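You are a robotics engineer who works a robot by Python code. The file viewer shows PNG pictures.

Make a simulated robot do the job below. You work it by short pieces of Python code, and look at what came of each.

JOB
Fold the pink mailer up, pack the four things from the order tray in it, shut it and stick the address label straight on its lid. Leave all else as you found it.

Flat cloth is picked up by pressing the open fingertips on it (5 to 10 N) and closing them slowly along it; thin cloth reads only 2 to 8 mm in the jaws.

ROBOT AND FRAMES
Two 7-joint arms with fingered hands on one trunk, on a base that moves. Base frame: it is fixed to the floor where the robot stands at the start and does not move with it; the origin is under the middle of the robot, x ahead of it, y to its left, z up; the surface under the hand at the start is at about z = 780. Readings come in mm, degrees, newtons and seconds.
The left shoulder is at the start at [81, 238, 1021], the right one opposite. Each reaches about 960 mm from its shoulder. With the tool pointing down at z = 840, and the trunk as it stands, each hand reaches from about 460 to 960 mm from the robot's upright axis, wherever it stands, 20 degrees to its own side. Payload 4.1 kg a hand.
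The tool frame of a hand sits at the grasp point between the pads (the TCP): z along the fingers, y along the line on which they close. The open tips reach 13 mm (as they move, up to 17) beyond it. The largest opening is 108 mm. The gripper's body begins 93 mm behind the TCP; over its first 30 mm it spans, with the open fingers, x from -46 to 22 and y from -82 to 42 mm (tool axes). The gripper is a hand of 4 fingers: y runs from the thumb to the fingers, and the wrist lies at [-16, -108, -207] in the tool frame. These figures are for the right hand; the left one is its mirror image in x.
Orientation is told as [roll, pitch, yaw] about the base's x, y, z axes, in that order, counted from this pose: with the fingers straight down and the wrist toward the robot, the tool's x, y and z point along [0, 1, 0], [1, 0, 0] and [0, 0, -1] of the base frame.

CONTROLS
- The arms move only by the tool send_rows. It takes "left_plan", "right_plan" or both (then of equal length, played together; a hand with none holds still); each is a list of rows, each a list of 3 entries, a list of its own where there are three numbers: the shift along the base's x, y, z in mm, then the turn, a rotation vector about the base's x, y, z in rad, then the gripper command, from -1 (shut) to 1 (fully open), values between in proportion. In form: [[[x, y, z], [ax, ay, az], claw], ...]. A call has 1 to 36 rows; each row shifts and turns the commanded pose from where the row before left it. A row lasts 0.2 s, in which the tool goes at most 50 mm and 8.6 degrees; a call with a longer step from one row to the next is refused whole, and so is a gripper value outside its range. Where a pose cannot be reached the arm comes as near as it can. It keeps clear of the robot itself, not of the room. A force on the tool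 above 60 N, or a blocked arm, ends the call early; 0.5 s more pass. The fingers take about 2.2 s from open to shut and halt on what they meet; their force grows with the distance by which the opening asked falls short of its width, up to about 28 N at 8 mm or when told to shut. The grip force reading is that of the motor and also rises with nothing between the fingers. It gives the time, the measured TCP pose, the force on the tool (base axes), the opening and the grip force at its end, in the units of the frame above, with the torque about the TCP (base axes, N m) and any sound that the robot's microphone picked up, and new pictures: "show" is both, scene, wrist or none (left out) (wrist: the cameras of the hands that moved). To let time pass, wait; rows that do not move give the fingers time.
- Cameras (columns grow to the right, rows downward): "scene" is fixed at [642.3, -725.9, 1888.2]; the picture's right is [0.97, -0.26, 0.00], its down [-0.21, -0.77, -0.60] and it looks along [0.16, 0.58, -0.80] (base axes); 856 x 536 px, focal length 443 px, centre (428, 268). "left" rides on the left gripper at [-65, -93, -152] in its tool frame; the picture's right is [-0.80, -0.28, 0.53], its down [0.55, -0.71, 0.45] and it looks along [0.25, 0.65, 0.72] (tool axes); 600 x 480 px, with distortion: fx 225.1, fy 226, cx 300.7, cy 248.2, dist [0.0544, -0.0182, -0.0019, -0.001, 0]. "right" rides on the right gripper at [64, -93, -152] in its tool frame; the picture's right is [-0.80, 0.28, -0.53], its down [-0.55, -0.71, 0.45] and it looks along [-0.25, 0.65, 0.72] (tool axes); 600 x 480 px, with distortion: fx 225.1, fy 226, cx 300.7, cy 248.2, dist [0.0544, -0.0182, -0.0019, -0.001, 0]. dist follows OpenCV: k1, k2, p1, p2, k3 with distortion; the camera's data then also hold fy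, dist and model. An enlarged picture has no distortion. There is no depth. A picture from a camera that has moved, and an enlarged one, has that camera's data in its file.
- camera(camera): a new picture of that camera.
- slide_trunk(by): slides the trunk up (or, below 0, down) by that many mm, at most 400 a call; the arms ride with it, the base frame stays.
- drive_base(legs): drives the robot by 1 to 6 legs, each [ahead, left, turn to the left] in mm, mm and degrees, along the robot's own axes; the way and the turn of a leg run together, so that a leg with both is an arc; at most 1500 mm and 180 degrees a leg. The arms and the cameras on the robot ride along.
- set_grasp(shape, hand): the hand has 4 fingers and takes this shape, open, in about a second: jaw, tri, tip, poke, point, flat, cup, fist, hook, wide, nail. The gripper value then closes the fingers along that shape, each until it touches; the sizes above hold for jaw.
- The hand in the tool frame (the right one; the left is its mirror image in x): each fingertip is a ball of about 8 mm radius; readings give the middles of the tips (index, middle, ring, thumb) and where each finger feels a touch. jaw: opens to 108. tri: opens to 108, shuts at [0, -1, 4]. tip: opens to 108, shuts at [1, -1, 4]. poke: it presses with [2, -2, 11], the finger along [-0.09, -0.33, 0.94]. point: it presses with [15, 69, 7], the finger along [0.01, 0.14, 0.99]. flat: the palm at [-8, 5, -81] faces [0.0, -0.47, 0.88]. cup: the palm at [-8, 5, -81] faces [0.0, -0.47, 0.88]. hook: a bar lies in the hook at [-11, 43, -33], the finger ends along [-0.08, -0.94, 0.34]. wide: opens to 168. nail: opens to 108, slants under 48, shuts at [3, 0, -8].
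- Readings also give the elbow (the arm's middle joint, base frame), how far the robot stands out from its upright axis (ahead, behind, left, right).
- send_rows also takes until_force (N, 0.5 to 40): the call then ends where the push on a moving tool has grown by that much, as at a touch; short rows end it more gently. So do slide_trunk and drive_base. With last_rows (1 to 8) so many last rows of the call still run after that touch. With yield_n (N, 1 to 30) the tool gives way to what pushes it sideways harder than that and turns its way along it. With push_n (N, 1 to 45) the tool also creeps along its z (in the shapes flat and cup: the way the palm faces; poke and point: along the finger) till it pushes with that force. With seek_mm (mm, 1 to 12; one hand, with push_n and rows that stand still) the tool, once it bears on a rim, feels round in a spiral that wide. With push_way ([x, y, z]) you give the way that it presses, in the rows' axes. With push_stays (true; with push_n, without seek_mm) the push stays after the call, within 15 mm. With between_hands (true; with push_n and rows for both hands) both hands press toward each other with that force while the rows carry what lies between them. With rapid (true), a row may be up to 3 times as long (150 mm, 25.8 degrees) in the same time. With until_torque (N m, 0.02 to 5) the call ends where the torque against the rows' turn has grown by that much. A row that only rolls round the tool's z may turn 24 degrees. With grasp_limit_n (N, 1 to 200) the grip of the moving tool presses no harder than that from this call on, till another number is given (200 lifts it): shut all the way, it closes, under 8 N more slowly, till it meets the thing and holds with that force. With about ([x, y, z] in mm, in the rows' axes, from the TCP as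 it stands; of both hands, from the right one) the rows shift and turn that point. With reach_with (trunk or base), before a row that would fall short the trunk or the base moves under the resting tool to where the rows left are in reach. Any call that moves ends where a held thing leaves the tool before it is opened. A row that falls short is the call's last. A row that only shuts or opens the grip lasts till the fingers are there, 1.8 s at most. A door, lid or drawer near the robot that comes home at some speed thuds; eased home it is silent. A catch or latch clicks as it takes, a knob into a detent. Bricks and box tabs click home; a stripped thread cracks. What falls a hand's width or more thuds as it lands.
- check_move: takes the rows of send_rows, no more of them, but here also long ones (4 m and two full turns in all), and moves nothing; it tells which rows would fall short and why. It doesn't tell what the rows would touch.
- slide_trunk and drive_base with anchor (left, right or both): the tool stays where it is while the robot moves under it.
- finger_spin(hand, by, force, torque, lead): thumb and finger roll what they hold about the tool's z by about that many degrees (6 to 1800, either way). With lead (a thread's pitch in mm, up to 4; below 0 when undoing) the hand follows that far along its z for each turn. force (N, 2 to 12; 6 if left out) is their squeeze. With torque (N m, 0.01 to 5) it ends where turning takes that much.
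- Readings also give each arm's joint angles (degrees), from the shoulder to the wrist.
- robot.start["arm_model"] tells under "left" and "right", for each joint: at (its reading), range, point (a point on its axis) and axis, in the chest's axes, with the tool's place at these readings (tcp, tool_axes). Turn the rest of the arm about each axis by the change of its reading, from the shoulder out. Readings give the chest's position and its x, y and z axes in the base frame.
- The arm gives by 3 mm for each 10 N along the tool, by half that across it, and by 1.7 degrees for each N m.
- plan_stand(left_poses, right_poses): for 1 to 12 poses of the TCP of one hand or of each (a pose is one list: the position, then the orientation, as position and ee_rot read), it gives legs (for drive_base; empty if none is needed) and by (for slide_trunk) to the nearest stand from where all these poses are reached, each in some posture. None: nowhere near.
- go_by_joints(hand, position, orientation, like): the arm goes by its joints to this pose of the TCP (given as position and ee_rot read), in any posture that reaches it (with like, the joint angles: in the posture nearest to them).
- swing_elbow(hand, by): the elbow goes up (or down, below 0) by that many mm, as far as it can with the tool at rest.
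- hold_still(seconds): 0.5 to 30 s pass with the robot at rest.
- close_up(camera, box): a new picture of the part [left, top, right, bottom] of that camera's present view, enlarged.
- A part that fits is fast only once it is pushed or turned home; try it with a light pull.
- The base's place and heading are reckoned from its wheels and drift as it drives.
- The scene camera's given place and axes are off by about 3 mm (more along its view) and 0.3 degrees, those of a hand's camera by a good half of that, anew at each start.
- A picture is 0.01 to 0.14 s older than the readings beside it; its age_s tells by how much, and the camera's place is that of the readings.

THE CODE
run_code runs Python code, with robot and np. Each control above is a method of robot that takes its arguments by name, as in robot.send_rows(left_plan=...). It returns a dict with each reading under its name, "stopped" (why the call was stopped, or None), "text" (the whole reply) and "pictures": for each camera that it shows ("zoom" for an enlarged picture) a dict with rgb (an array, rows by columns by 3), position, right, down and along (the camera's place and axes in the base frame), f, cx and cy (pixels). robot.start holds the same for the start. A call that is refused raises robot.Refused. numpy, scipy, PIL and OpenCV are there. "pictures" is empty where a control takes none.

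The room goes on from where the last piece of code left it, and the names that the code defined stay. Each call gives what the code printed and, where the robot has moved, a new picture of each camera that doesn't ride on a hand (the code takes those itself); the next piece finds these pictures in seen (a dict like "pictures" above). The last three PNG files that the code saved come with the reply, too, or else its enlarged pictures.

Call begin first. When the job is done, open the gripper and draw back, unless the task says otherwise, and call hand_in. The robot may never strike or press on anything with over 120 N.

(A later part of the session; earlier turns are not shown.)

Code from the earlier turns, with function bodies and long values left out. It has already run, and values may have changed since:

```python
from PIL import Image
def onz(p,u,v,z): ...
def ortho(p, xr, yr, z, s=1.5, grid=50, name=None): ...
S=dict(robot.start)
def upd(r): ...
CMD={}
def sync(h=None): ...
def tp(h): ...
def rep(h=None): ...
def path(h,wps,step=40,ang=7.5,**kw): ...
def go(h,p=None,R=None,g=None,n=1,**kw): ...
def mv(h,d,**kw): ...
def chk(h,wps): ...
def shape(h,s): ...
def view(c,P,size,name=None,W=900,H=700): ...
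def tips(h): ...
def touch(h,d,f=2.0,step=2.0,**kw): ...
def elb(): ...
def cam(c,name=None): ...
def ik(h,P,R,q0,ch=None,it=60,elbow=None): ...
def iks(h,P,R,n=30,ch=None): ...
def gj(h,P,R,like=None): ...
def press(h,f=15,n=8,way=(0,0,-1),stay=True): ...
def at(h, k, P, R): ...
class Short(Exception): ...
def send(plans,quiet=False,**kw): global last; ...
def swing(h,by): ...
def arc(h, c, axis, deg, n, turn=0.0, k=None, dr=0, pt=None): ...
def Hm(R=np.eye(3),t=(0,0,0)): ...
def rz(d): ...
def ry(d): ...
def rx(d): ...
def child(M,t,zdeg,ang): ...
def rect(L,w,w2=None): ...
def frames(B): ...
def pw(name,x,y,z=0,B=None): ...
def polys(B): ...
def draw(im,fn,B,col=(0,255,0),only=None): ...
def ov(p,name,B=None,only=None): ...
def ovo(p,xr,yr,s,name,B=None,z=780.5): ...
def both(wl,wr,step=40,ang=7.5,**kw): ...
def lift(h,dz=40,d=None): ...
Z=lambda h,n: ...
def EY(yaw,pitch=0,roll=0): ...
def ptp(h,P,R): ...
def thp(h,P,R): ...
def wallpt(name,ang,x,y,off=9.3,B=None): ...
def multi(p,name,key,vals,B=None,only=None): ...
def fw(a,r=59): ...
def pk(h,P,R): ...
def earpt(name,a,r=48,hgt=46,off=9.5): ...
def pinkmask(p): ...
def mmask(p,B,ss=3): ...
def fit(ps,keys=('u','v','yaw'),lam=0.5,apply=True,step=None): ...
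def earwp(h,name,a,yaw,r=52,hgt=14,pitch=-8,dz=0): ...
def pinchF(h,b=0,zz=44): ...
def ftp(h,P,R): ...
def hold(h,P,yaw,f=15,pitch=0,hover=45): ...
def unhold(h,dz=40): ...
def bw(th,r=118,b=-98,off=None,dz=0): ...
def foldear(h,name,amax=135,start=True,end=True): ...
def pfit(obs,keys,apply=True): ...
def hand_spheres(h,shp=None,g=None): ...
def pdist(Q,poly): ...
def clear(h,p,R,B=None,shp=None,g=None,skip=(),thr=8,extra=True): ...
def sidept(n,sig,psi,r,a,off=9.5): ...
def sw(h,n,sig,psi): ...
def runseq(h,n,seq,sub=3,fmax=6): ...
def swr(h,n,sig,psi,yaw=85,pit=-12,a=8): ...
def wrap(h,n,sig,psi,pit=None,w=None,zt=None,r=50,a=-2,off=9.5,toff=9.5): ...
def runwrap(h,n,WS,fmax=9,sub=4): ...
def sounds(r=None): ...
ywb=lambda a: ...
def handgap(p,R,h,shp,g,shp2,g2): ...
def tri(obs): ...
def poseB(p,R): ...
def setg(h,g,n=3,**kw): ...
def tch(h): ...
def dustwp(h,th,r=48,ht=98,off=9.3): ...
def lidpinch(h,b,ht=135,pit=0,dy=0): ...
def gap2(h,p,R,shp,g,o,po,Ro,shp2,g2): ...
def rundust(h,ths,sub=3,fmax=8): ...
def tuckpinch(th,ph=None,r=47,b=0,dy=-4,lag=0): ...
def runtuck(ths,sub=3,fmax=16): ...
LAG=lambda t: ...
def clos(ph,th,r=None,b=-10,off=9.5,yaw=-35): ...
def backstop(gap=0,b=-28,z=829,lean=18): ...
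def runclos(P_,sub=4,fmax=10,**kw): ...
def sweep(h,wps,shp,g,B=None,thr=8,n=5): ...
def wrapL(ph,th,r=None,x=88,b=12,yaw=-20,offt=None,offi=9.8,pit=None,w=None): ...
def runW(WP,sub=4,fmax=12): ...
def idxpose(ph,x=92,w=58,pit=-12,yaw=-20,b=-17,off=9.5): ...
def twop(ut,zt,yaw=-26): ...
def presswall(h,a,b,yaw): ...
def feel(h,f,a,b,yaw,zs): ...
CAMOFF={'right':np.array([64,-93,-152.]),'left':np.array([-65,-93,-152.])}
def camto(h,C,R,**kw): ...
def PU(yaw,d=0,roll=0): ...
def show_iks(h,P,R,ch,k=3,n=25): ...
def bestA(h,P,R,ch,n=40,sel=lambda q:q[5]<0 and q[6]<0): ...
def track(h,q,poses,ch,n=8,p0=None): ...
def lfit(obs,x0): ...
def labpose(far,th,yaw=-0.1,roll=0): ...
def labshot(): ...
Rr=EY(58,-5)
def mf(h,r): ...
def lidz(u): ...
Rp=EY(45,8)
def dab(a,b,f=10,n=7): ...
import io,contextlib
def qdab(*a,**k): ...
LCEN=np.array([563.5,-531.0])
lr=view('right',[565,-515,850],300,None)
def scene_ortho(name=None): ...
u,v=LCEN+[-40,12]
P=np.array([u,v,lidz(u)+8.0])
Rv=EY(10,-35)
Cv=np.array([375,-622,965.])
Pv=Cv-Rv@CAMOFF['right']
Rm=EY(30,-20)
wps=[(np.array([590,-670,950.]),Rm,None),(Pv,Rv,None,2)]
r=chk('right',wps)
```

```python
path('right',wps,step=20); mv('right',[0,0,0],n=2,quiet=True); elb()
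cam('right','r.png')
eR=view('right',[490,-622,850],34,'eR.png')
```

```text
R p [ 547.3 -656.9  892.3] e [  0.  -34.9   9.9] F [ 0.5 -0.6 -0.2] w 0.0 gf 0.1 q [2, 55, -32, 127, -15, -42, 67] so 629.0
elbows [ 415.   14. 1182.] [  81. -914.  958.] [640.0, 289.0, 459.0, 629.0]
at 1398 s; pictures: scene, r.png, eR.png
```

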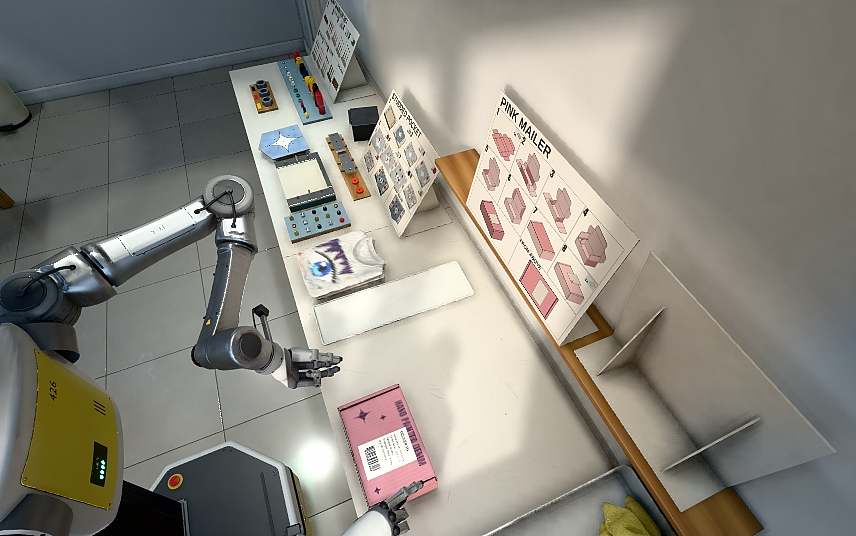

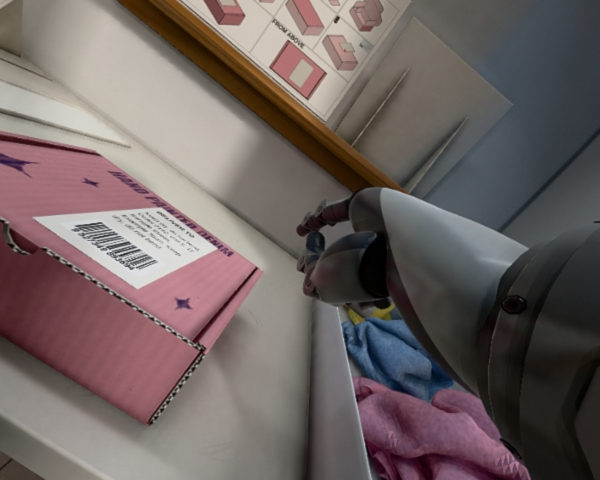

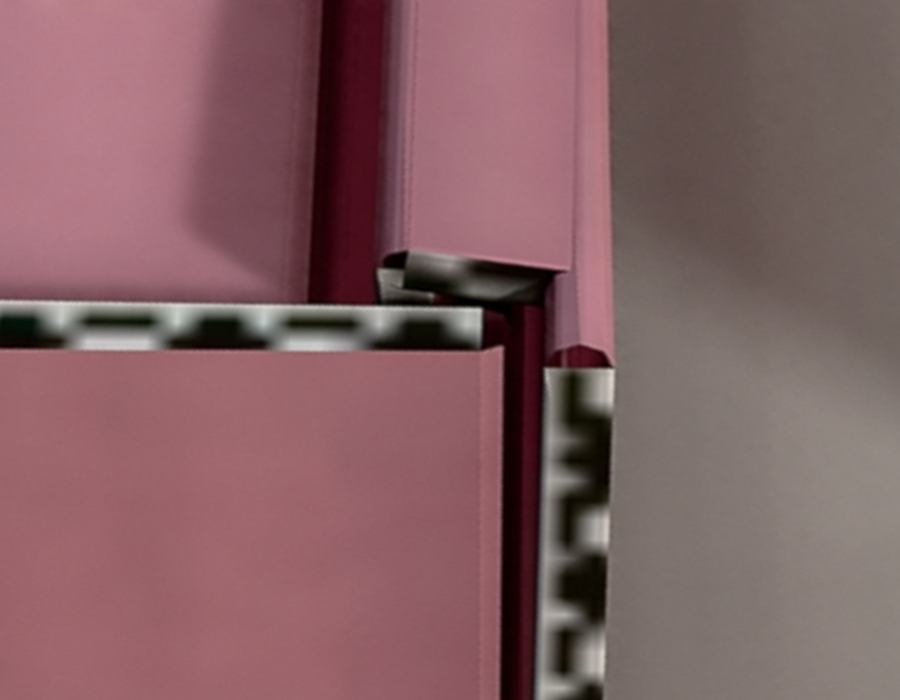

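```python
go('left',[640,-150,1030],PU(-12,15),step=25)
Cv2=np.array([375,-396,965.]); Pv2=Cv2-Rv@CAMOFF['right']
wps=[(Pv+[0,20,25],Rv,None),(Pv2+[0,0,25],Rv,None),(Pv2,Rv,None,2)]
sweep('right',wps,'point',1)
r=chk('right',wps)
print(gap2('left',*tp('left'),'tri',-0.8,'right',Pv2,Rv,'point',1))
if 'every row is in reach' in r['text']:
    path('right',wps,step=20); mv('right',[0,0,0],n=2,quiet=True); elb()
    eL=view('right',[490,-396,850],34,'eL.png')
    cam('right','r.png')
```

```text
L p [ 636.8 -150.8 1032.1] e [ -0.7  74.9 167.7] F [-0.3 -0.8 -0.6] w 11.7 gf 0.1 q [79, 73, -87, 131, 46, -60, -101] so 628.0
every row is in reach
right 
(230, 'ring', 'idx')
R p [ 547.6 -432.2  893.3] e [ -0.2 -34.9  10.1] F [-0.6  0.4 -1.4] w 0.0 gf 0.0 q [21, 28, -55, 123, -28, -70, 63] so 464.0
elbows [ 295.  162. 1252.] [ 204. -759.  873.] [690.0, 289.0, 609.0, 463.0]
at 1406 s; pictures: scene, eL.png, r.png
```

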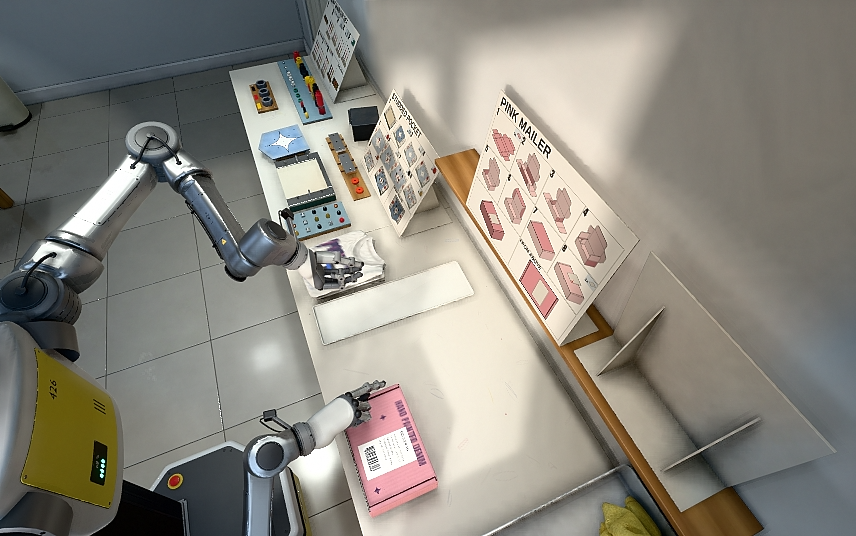

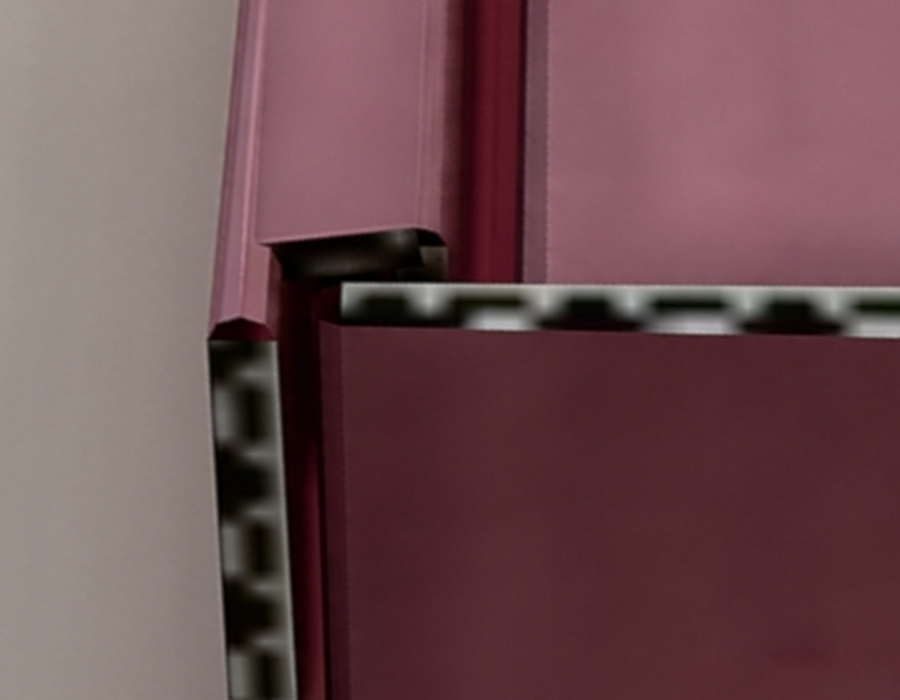

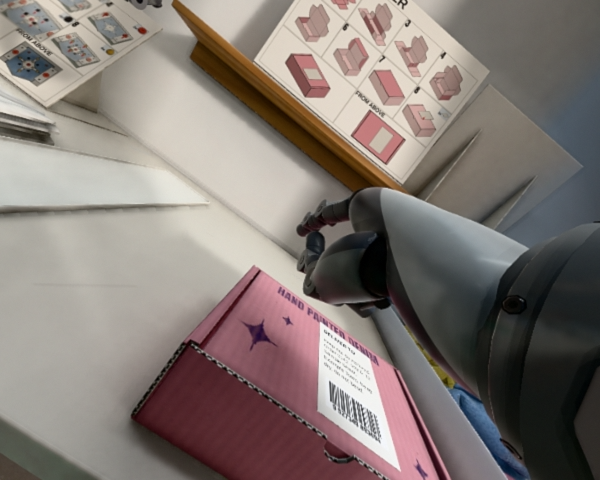

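```python
print(onz(eR,490,260,852),onz(eR,405,251,852.5),onz(eR,570,270,851.5),onz(eR,613,368,849))
Rq=EY(0,4)
SR=np.array([565,onz(eR,490,260,852)[1],860.])
wps=[(Pv2+[0,0,40],Rv,None),(np.array([540,-600,950.]),EY(5,-20),None),(ptp('right',SR+[0,0,45],Rq),Rq,None,3)]
sweep('right',wps,'point',1)
r=chk('right',wps+[(ptp('right',SR+[0,0,-15],Rq),Rq,None)])
if 'every row is in reach' in r['text']:
    path('right',wps,step=20); elb()
    go('right',ptp('right',SR+[0,0,8],Rq),Rq,step=8,quiet=True); mv('right',[0,0,0],n=2,quiet=True)
    print(tips('right')[0])
    e0=view('right',[530,-620,852],120,'e0.png')
```

```text
[ 492.86 -623.46  852.  ] [ 492.76 -620.24  852.5 ] [ 492.9 -626.5  851.5] [ 490.17 -628.18  849.  ]
every row is in reach
right 
R p [ 498.2 -638.5  908.2] e [-0.1  4.1  0. ] F [-0.1  0.4 -0.6] w 0.0 gf 0.0 q [23, 52, -29, 138, 34, -97, 58] so 603.0
elbows [ 295.  162. 1252.] [ 203. -890.  984.] [690.0, 289.0, 608.0, 603.0]
[ 567.05 -623.55  866.9 ]
at 1412 s; pictures: scene, e0.png
```

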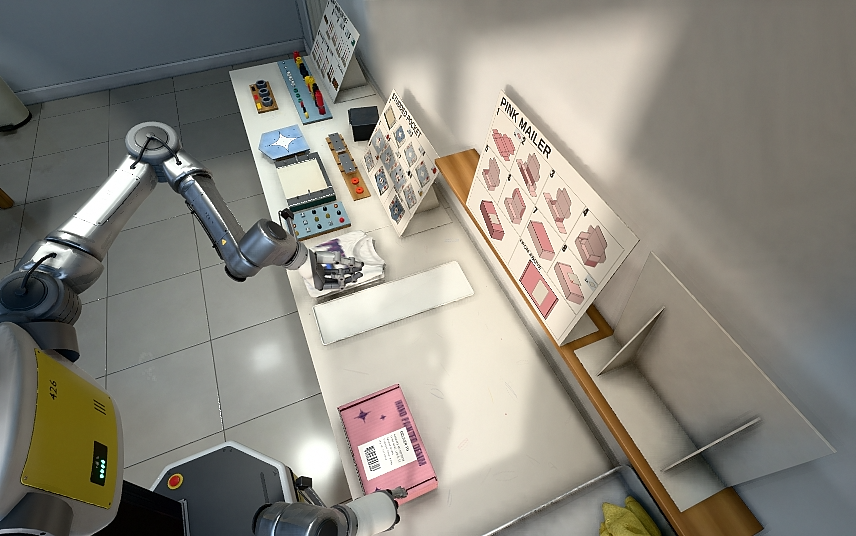

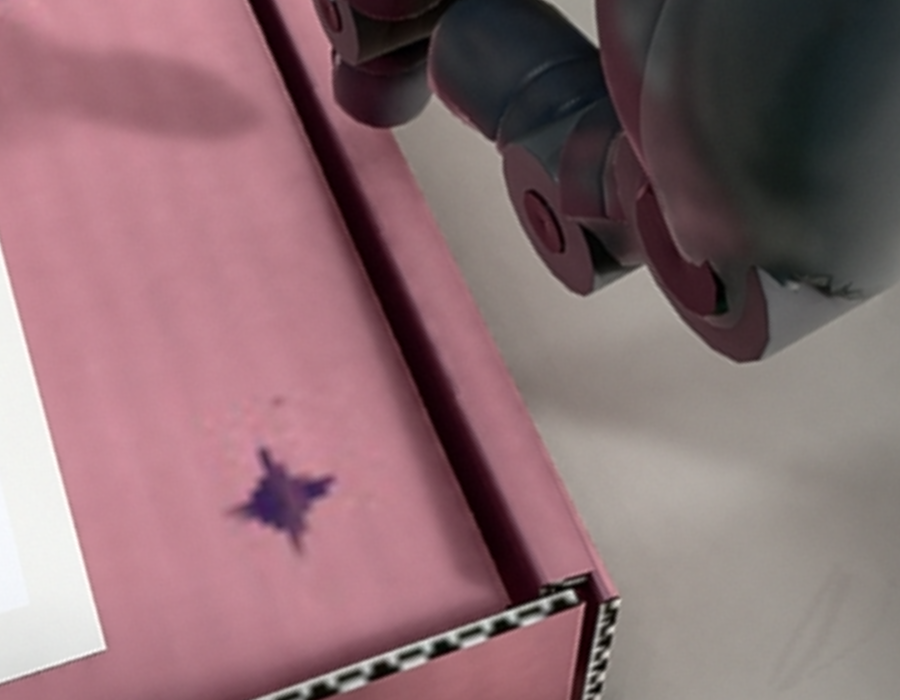

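```python
def endview(): return view('right',[491,-622,851],26,None,W=400,H=330)['rgb']
ims=[endview()]
z=863.0; log=[]
def stepz(z,n=3):
    s=io.StringIO()
    with contextlib.redirect_stdout(s):
        r=path('right',[(ptp('right',[SR[0],SR[1]+0.5,z],Rq),Rq,None,1),(None,None,None,n)],quiet=True)
    F=mf('right',r); t=tips('right')[0]; print(z,t.round(1),F,tch('right'),r.get('heard')); return F,t
ok=True
while z>835:
    F,t=stepz(z)
    if t[2]<855 or abs(F[1])>max(2.5,0.3*F[2]): ok=False; print('slip?'); break
    if F[2]>21: break
    z-=2.0
ims.append(endview())
if ok: stepz(z,8)
while z<866:
    z+=5; stepz(z,2)
ims.append(endview())
Image.fromarray(np.hstack(ims)).save('m.png')
```

```text
863.0 [ 566.4 -624.2  862.1] [-0.19 -0.13  0.03] [] None
861.0 [ 565.7 -623.3  860.7] [0.08 0.28 0.16] [] None
859.0 [ 566.4 -622.8  858.5] [-0.08 -0.17  0.35] ['right_touch: [[16.5, 69.9, 6.3], -, -, -]'] None
857.0 [ 565.6 -622.3  859.3] [-0.92 -0.84  3.09] ['right_touch: [[18.6, 72.0, 6.0], -, -, -]'] None
855.0 [ 564.7 -621.5  860.5] [-1.68 -0.8   5.44] ['right_touch: [[18.7, 73.7, 4.8], -, -, -]'] None
853.0 [ 566.2 -621.3  859.4] [-1.9  -0.62  8.18] ['right_touch: [[19.3, 72.7, 5.9], -, -, -]'] None
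851.0 [ 565.4 -622.8  858.3] [-3.55 -1.48 11.29] ['right_touch: [[18.7, 73.1, 4.8], -, -, -]'] None
849.0 [ 564.1 -622.6  858. ] [-4.37 -0.75 14.07] ['right_touch: [[19.1, 72.7, 4.9], -, -, -]'] None
847.0 [ 565.5 -621.5  858.9] [-5.69 -0.57 16.96] ['right_touch: [[19.6, 73.3, 5.7], -, -, -]'] None
845.0 [ 566.2 -621.   858.5] [-7.81 -1.22 18.88] ['right_touch: [[18.9, 74.2, 4.7], -, -, -]'] None
843.0 [ 566.8 -621.6  857.1] [-7.42 -1.23 21.03] ['right_touch: [[18.5, 73.4, 4.3], -, -, -]'] None
843.0 [ 567.1 -621.5  857.2] [-6.05 -0.73 20.42] ['right_touch: [[17.8, 72.9, 4.8], -, -, -]'] None
848.0 [ 567.4 -621.9  859.4] [-1.78 -0.61 13.9 ] ['right_touch: [[19.0, 72.8, 5.4], -, -, -]'] None
853.0 [ 567.5 -622.5  858.3] [ 0.84 -0.42  6.35] ['right_touch: [[17.5, 71.7, 5.1], -, -, -]'] None
858.0 [ 561.9 -623.   859.3] [1.1  0.19 2.36] ['right_touch: [[17.0, 69.0, 7.7], -, -, -]'] None
863.0 [ 565.2 -622.1  861.5] [-0.12 -0.05 -0.09] [] None
868.0 [ 565.9 -622.8  867.1] [ 0.18 -0.16 -0.02] [] None
at 1428 s; pictures: scene, m.png
```

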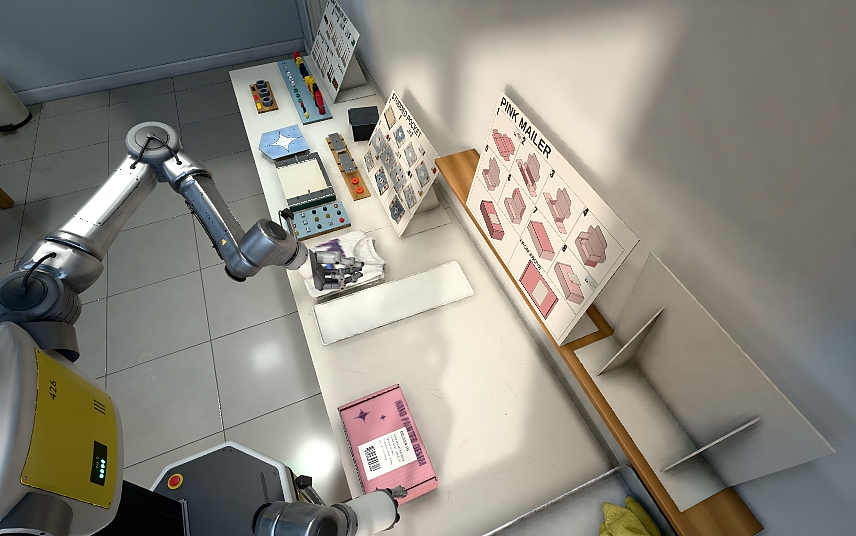

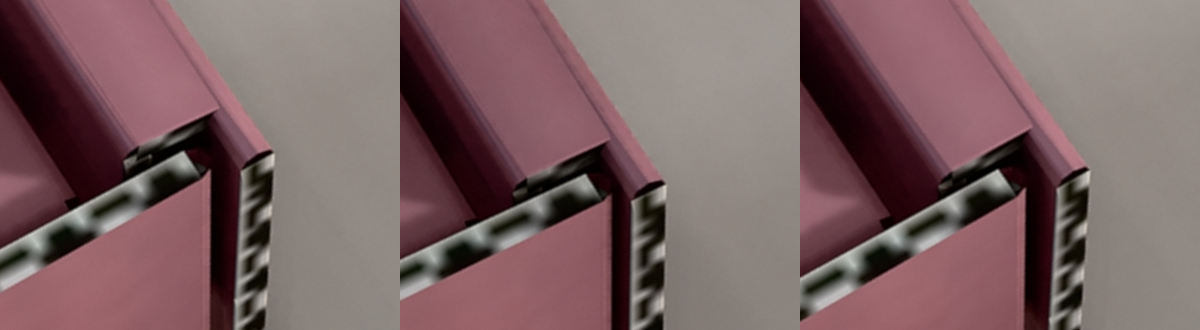

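```python
print([k for k in S if not k.startswith(('left_','right_'))], S.get('heard'))
mv('right',[0,0,35],quiet=True)
wps=[(Pv+[0,0,30],EY(8,-25),None),(Pv,Rv,None,2)]
sweep('right',wps,'point',1)
path('right',wps,step=20); mv('right',[0,0,0],n=2,quiet=True); elb()
eR2=view('right',[490,-622,850],34,'eR.png')
cam('right','r.png');
```

```text
['stopped', 'text', 'time', 'trunk travel left (down, up)', 'robot x, y, heading', 'stands out', 'chest position', 'chest axes', 'pictures', 'arm_model', "right joints allow a turn about the tool's z of", "left joints allow a turn about the tool's z of", 'stopped in row 13 (left hand)', 'stopped in row 10 (left hand)', 'right hand out of reach, approached as far as the arm can', 'stopped in row 8 (left hand)', 'stopped in row 19 (right hand)', 'stopped in row 5 (left hand)', 'stopped in row 7 (right hand)', 'stopped in row 7 (left hand)', 'stopped in row 6 (left hand)', 'stopped in row 6 (right hand)', 'stopped in row 8 (right hand)', 'stopped in row 9 (left hand)', 'stopped in row 3 (left hand)', 'stopped in row 12 (left hand)', 'heard', 'stopped in row 3 (right hand)', 'stopped in row 2 (left hand)', 'stopped in row 11 (left hand)', 'stopped in row 12 (right hand)', 'stopped in row 10 (right hand)'] click, click
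R p [ 547.6 -657.1  890.2] e [ -0.2 -34.8  10.1] F [ 0.1  0.8 -0.7] w 103.9 gf 0.0 q [-2, 44, -23, 128, -6, -43, 48] so 580.0
elbows [ 298.  160. 1250.] [  62. -870.  904.] [690.0, 289.0, 607.0, 580.0]
at 1431 s; pictures: scene, eR.png, r.png
```

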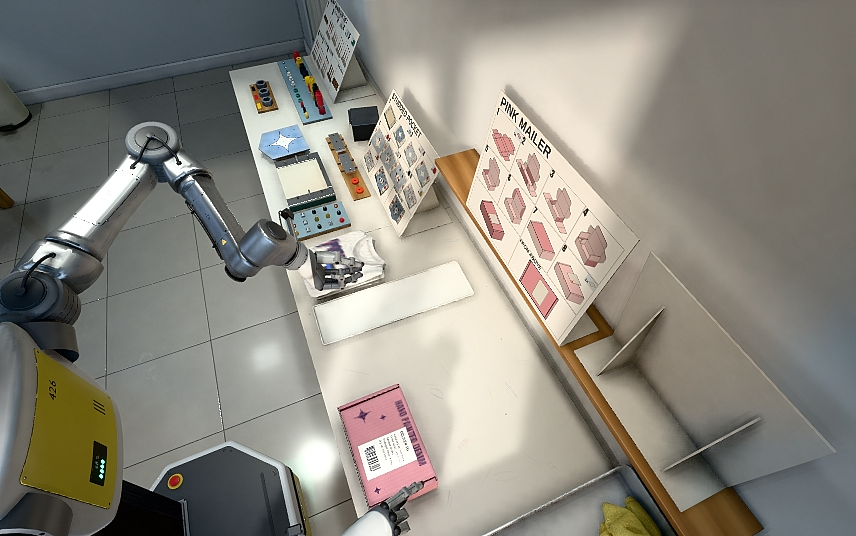

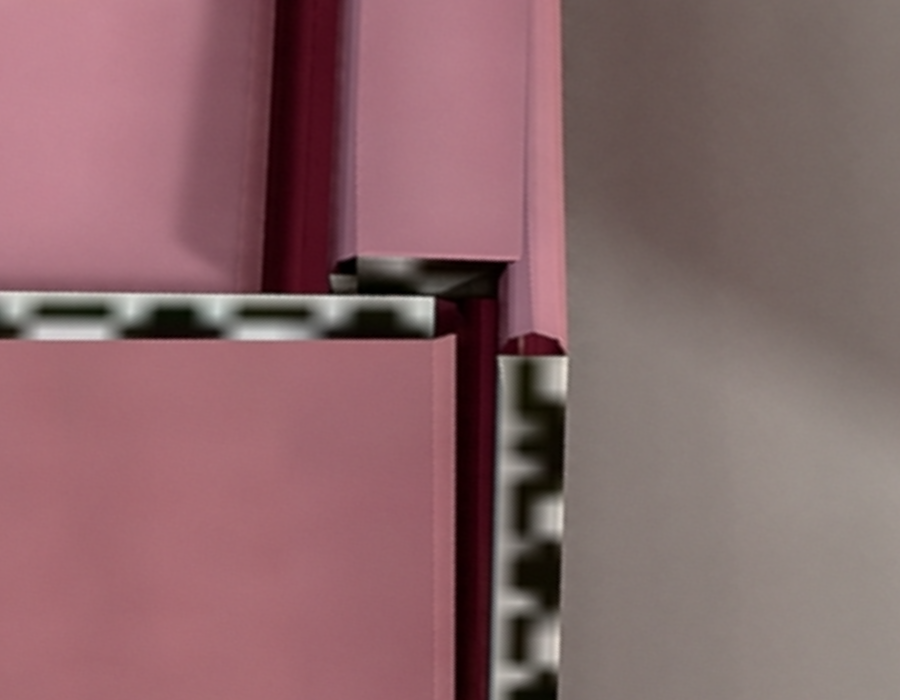

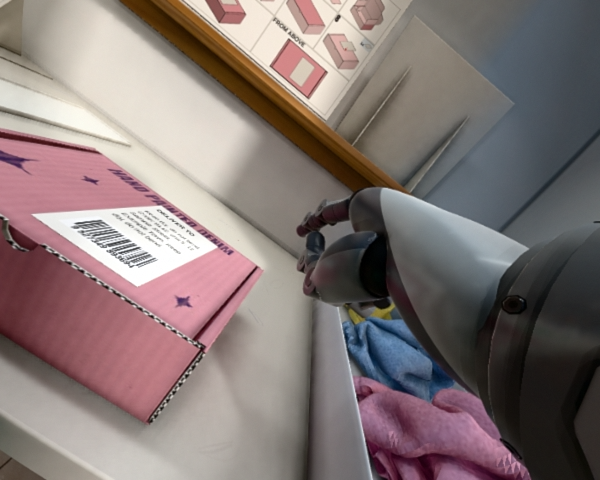

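```python
print(onz(eL,338,236,852),onz(eL,260,243,851.5),onz(eL,415,228,852.5))
Rq=EY(12,3)
SR=np.array([565,onz(eL,338,236,852)[1]-0.3,860.])
wps=[(Pv+[0,20,45],Rv,None),(np.array([520,-450,935.]),EY(12,-20),None),(ptp('right',SR+[0,0,45],Rq),Rq,None,3)]
sweep('right',wps,'point',1)
r=chk('right',wps+[(ptp('right',SR+[0,0,-20],Rq),Rq,None)])
print(gap2('left',*tp('left'),'tri',-0.8,'right',wps[-1][0],Rq,'point',1))
if 'every row is in reach' in r['text']:
    path('right',wps,step=20); elb()
    go('right',ptp('right',SR+[0,0,6],Rq),Rq,step=8,quiet=True); mv('right',[0,0,0],n=2,quiet=True)
    print(tips('right')[0])
    e0=view('right',[530,-396,852],120,'e0.png')
```

```text
[ 494.05 -391.64  852.  ] [ 494.12 -388.64  851.5 ] [ 494.03 -394.58  852.5 ]
every row is in reach
right 
(204, 'palm', 'cam')
R p [ 504.3 -418.6  909.1] e [-0.3  3.4 12.1] F [-0.4 -0.7 -0.9] w 103.9 gf 0.0 q [34, 18, -42, 128, 16, -112, 50] so 390.0
elbows [ 299.  163. 1254.] [ 289. -681.  902.] [690.0, 289.0, 609.0, 390.0]
[ 565.82 -390.6   865.26]
at 1438 s; pictures: scene, e0.png
```

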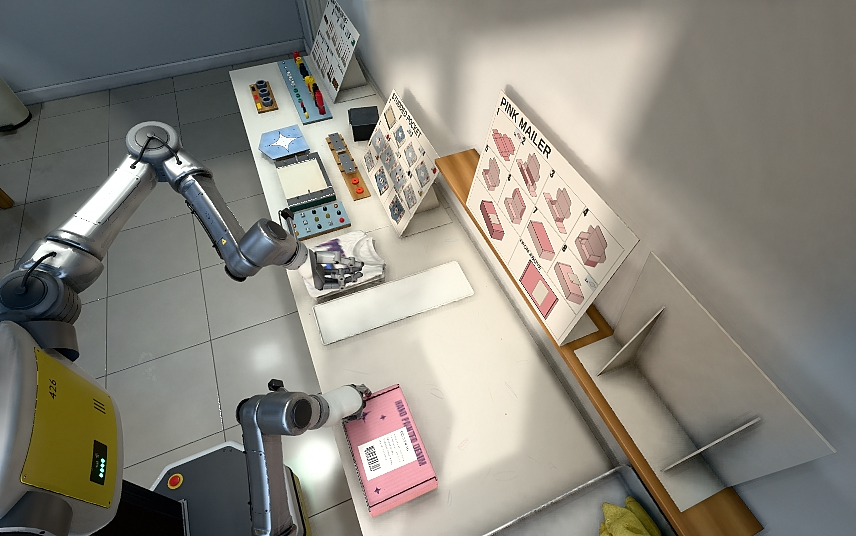

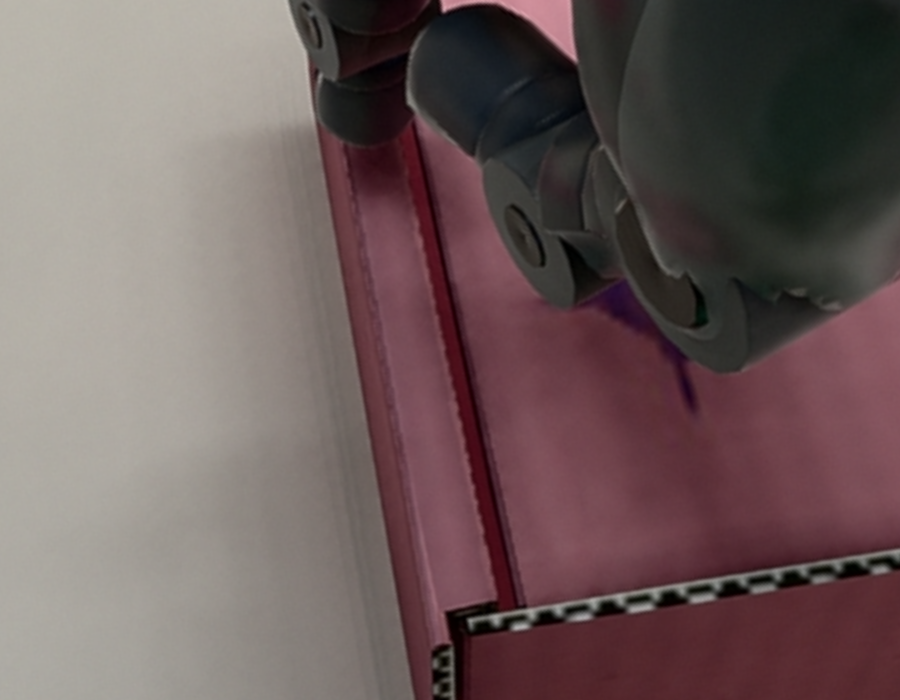

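```python
SR[1]=-394.0
def endview(): return view('right',[492,-393,851],26,None,W=400,H=330)['rgb']
go('right',ptp('right',[SR[0],SR[1]+0.5,865],Rq),Rq,n=2,quiet=True); mv('right',[0,0,0],n=2,quiet=True)
ims=[endview()]
z=863.0; ok=True
while z>835:
    F,t=stepz(z)
    if t[2]<855 or abs(F[1])>max(2.5,0.3*F[2]): ok=False; print('slip?'); break
    if F[2]>21: break
    z-=2.0
ims.append(endview())
if ok: stepz(z,5)
while z<866:
    z+=5; stepz(z,2)
ims.append(endview())
Image.fromarray(np.hstack(ims)).save('m.png'); rep('right')
```

```text
863.0 [ 565.5 -392.2  862.1] [ 0.12 -0.02 -0.25] [] None
861.0 [ 564.4 -392.1  861. ] [-0.14  0.09 -0.04] [] None
859.0 [ 565.6 -392.6  857.7] [-0.41  0.18  1.69] ['right_touch: [[13.9, 67.9, 5.5], -, -, -]'] None
857.0 [ 565.2 -392.2  857.2] [-1.06 -0.61  4.34] ['right_touch: [[13.4, 72.1, 5.7], -, -, -]'] None
855.0 [ 564.4 -391.9  860. ] [-2.67 -0.71  6.46] ['right_touch: [[12.9, 71.9, 5.6], -, -, -]'] None
853.0 [ 565.9 -394.2  858.1] [-3.35 -0.32  9.25] ['right_touch: [[12.4, 71.6, 5.0], -, -, -]'] None
851.0 [ 564.1 -393.1  859.5] [-2.88 -0.38  9.55] ['right_touch: [[11.5, 73.1, 5.5], -, -, -]'] None
849.0 [ 566.2 -392.9  857.9] [-3.93 -1.13 14.4 ] ['right_touch: [[12.3, 73.0, 6.5], -, -, -]'] None
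847.0 [ 565.1 -392.   858. ] [-4.28 -1.77 16.73] ['right_touch: [[11.5, 74.1, 4.6], -, -, -]'] None
845.0 [ 566.6 -392.2  857.4] [-4.42 -2.3  18.96] ['right_touch: [[12.7, 73.4, 4.9], -, -, -]'] None
843.0 [ 567.7 -393.   858.2] [-5.54 -2.91 21.38] ['right_touch: [[13.9, 73.5, 6.2], -, -, -]'] None
843.0 [ 567.  -393.2  856.9] [-5.6  -2.33 21.02] ['right_touch: [[14.1, 71.9, 5.8], -, -, -]'] None
848.0 [ 567.7 -392.3  858.1] [-3.69 -1.25 15.11] ['right_touch: [[13.6, 71.9, 5.6], -, -, -]'] None
853.0 [ 567.6 -393.2  855.7] [-0.36  0.49  5.77] ['right_touch: [[14.2, 70.5, 5.9], -, -, -]'] None
858.0 [ 566.6 -393.3  857.7] [0.22 0.52 1.19] ['right_touch: [[15.2, 67.0, 7.4], -, -, -]'] None
863.0 [ 564.2 -393.9  863. ] [-0.18 -0.35 -0.11] [] None
868.0 [ 566.8 -393.3  868.7] [-0.18 -0.24  0.06] [] None
R p [ 503.9 -421.9  873. ] e [-0.1  3.2 12.1] F [ 0.6  0.4 -0.4] w 0.0 gf 0.1 q [31, 19, -45, 126, 13, -106, 50] so 402.0
at 1456 s; pictures: scene, m.png
```

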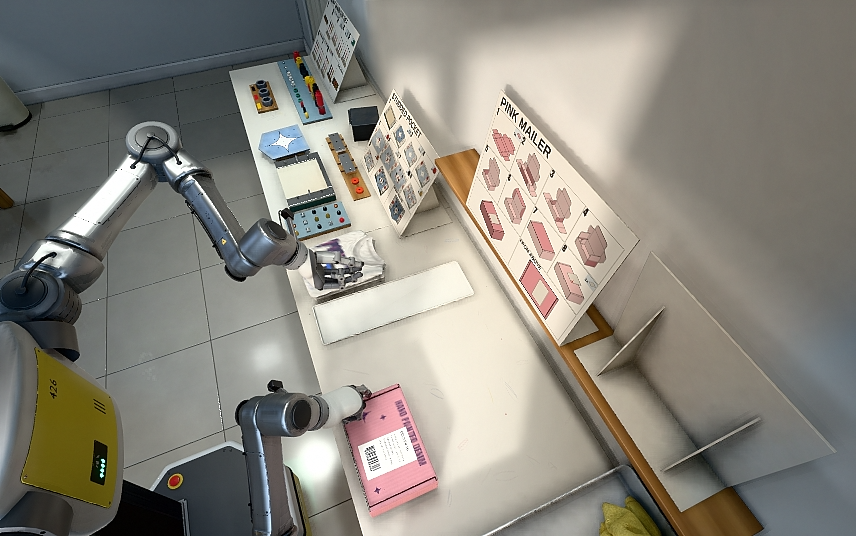

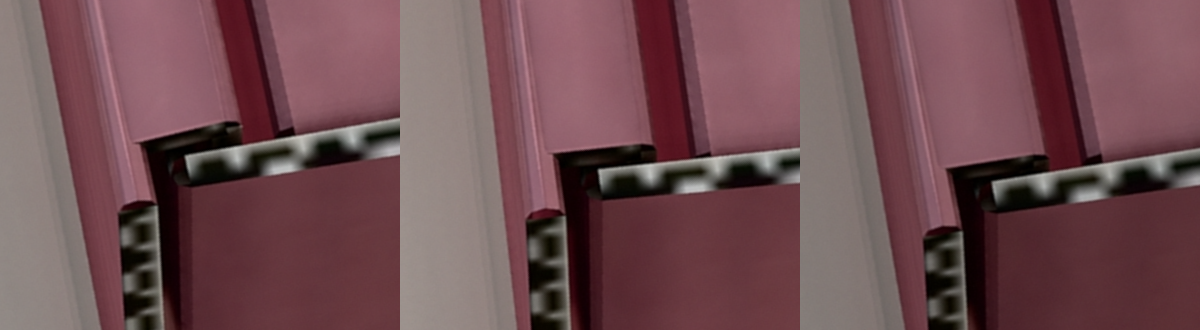

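```python
mv('right',[0,0,30],quiet=True)
path('right',[(Pv2+[0,0,30],Rv,None),(Pv2,Rv,None,2)],step=20,quiet=True); mv('right',[0,0,0],n=2,quiet=True)
eL2=view('right',[492,-393,850],34,None,W=600,H=500)
path('right',[(Pv2+[0,0,30],Rv,None),(Pv+[0,0,30],Rv,None),(Pv,Rv,None,2)],step=25,quiet=True); mv('right',[0,0,0],n=2,quiet=True)
eR2=view('right',[492,-622,850],34,None,W=600,H=500)
Image.fromarray(np.hstack([eL2['rgb'],eR2['rgb']])).save('m.png')
wps=[(Pv+[0,0,40],Rv,None),(np.array([520,-640,1010.]),EY(10,-25),None,2)]
r=chk('right',wps); path('right',wps,step=20); mv('right',[0,0,0],n=2,quiet=True); elb()
vb=view('right',[555,-508,830],290,'vb.png')
```

```text
every row is in reach
right 
R p [ 520.5 -641.  1009.7] e [ -0.2 -24.9  10. ] F [ 1.  -0.2 -0.8] w 0.0 gf 0.0 q [37, 87, -60, 144, 4, -56, 89] so 678.0
elbows [ 298.  160. 1252.] [ 164. -976. 1185.] [690.0, 289.0, 607.0, 678.0]
at 1466 s; pictures: scene, m.png, vb.png
```

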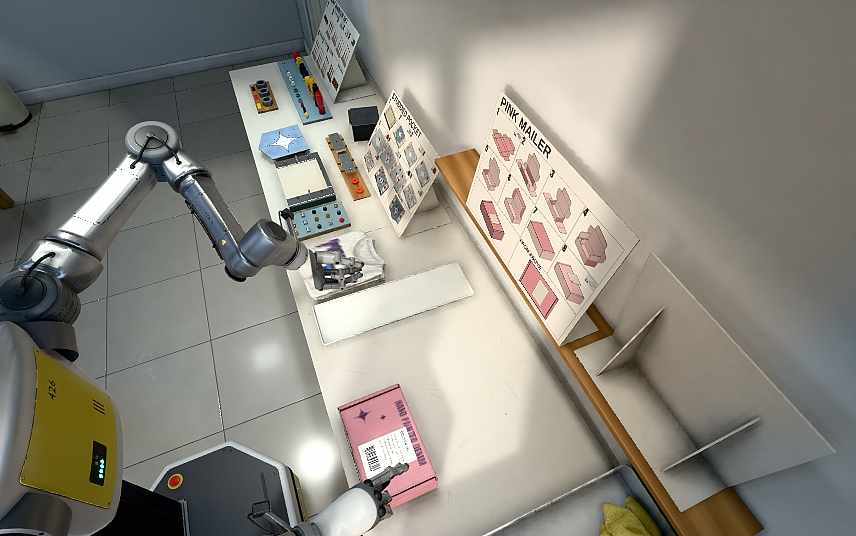

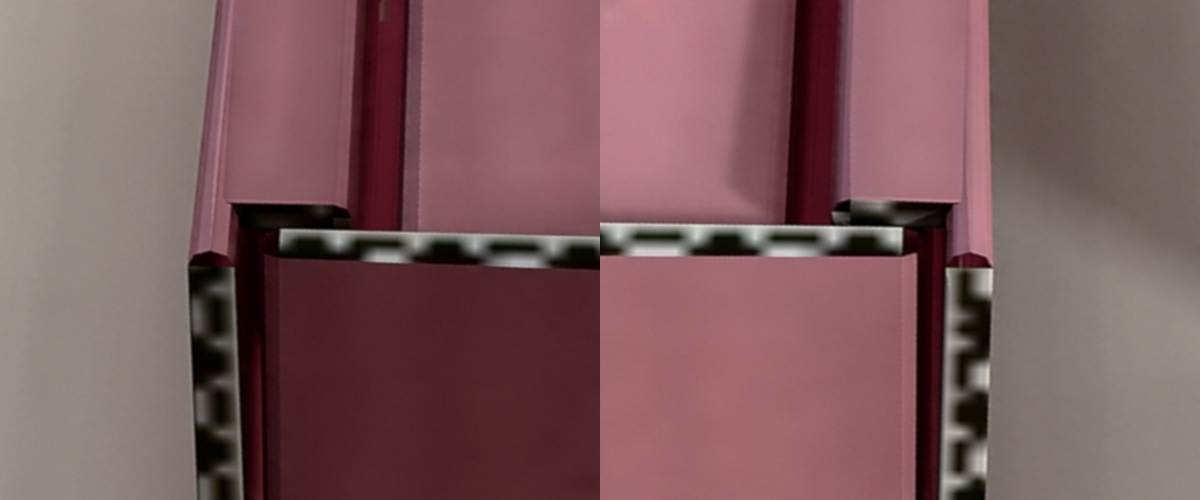

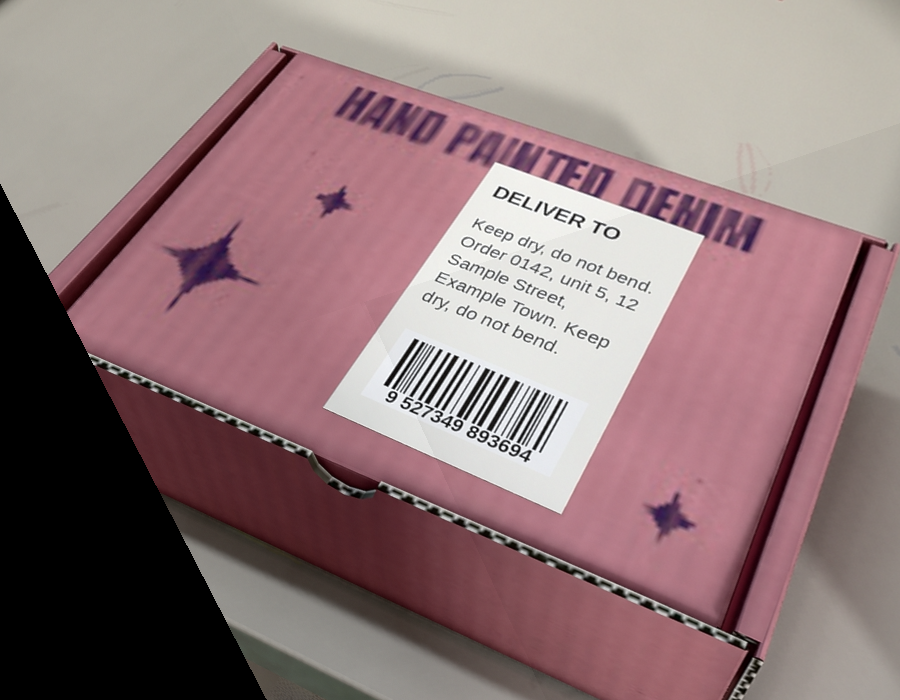

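```python
setg('left',1,8,quiet=True)
r=upd(robot.slide_trunk(by=60)); sync()
r=upd(robot.drive_base(legs=[[0,330,0]])); sync(); print(r['stopped'],r['robot x, y, heading'])
shape('right','jaw'); shape('left','jaw'); sync()
r=upd(robot.hold_still(seconds=10)); print(r.get('heard')); rep()
sc=cam('scene'); s0=robot.start['pictures']['scene']['rgb']
Image.fromarray(np.vstack([s0,sc['rgb']])).save('cmp.png')
a=Image.fromarray(s0[40:350,220:480]).resize((650,775),Image.LANCZOS); b=Image.fromarray(sc['rgb'][40:350,220:480]).resize((650,775),Image.LANCZOS)
Image.fromarray(np.hstack([np.array(a),np.array(b)])).save('cmp2.png')
scene_ortho('o.png');
```

```text
None [-27.4, -43.9, 7.9]
right jaw [[8.4, 61.0, 4.1], [-9.9, 52.6, 4.1], [-29.0, 56.1, 0.7], [-6.8, -58.7, 2.8]] None
left jaw [[-9.0, 60.8, 3.3], [9.9, 61.8, 3.3], [28.7, 54.9, 2.1], [6.0, -61.0, 1.0]] None
None
L p [ 639.1  179.3 1092.1] e [ -0.9  74.8 167.3] F [-0.3 -1.3  0.9] w 103.7 gf 0.0 q [79, 72, -87, 131, 46, -60, -101] so 678.0
R p [ 519.9 -307.8 1069.6] e [ -0.1 -24.8  10. ] F [0.4 0.4 0.7] w 104.6 gf 0.1 q [37, 87, -58, 144, 6, -56, 88] so 678.0
at 1485 s; pictures: scene, cmp.png, cmp2.png, o.png
```

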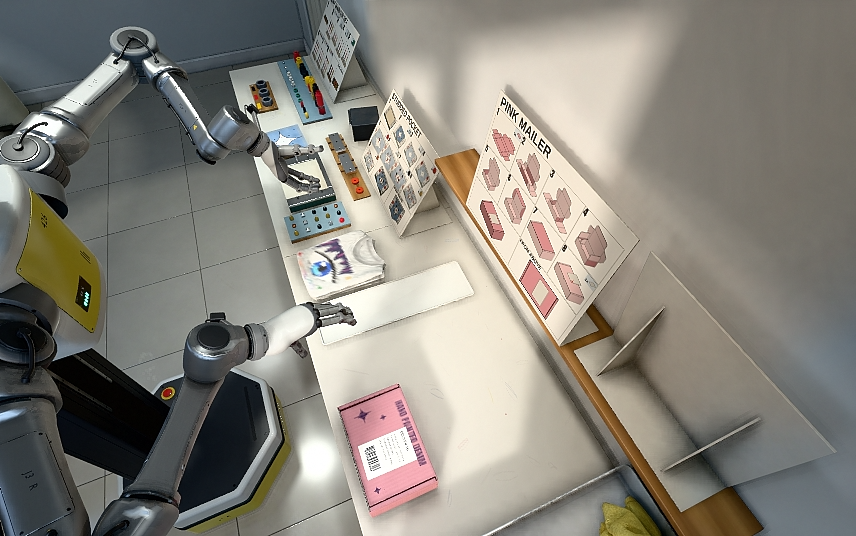

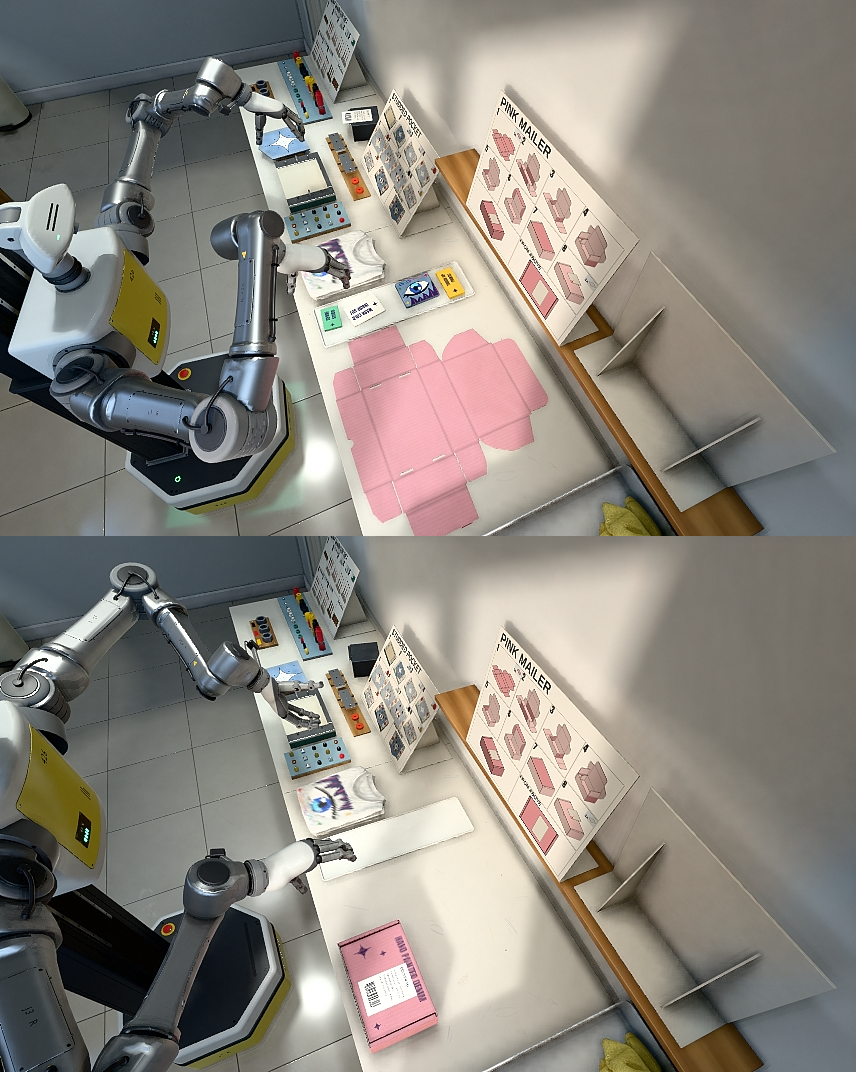

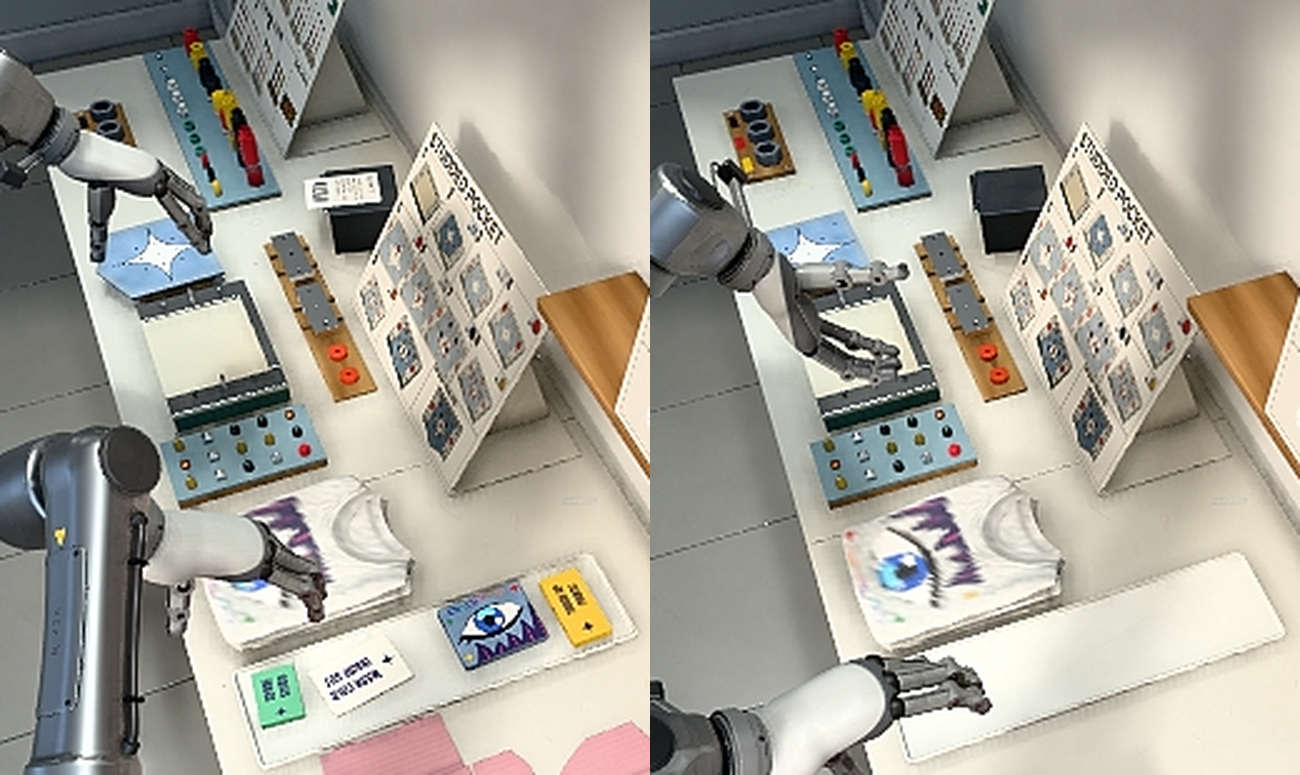

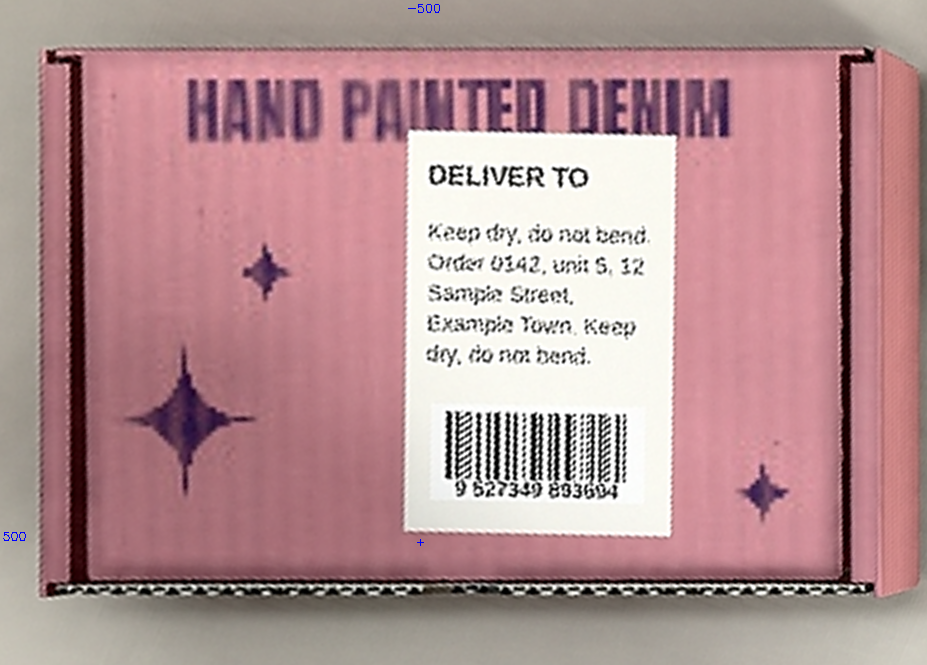

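Request:
hand_in()

```text
Handed in.
```

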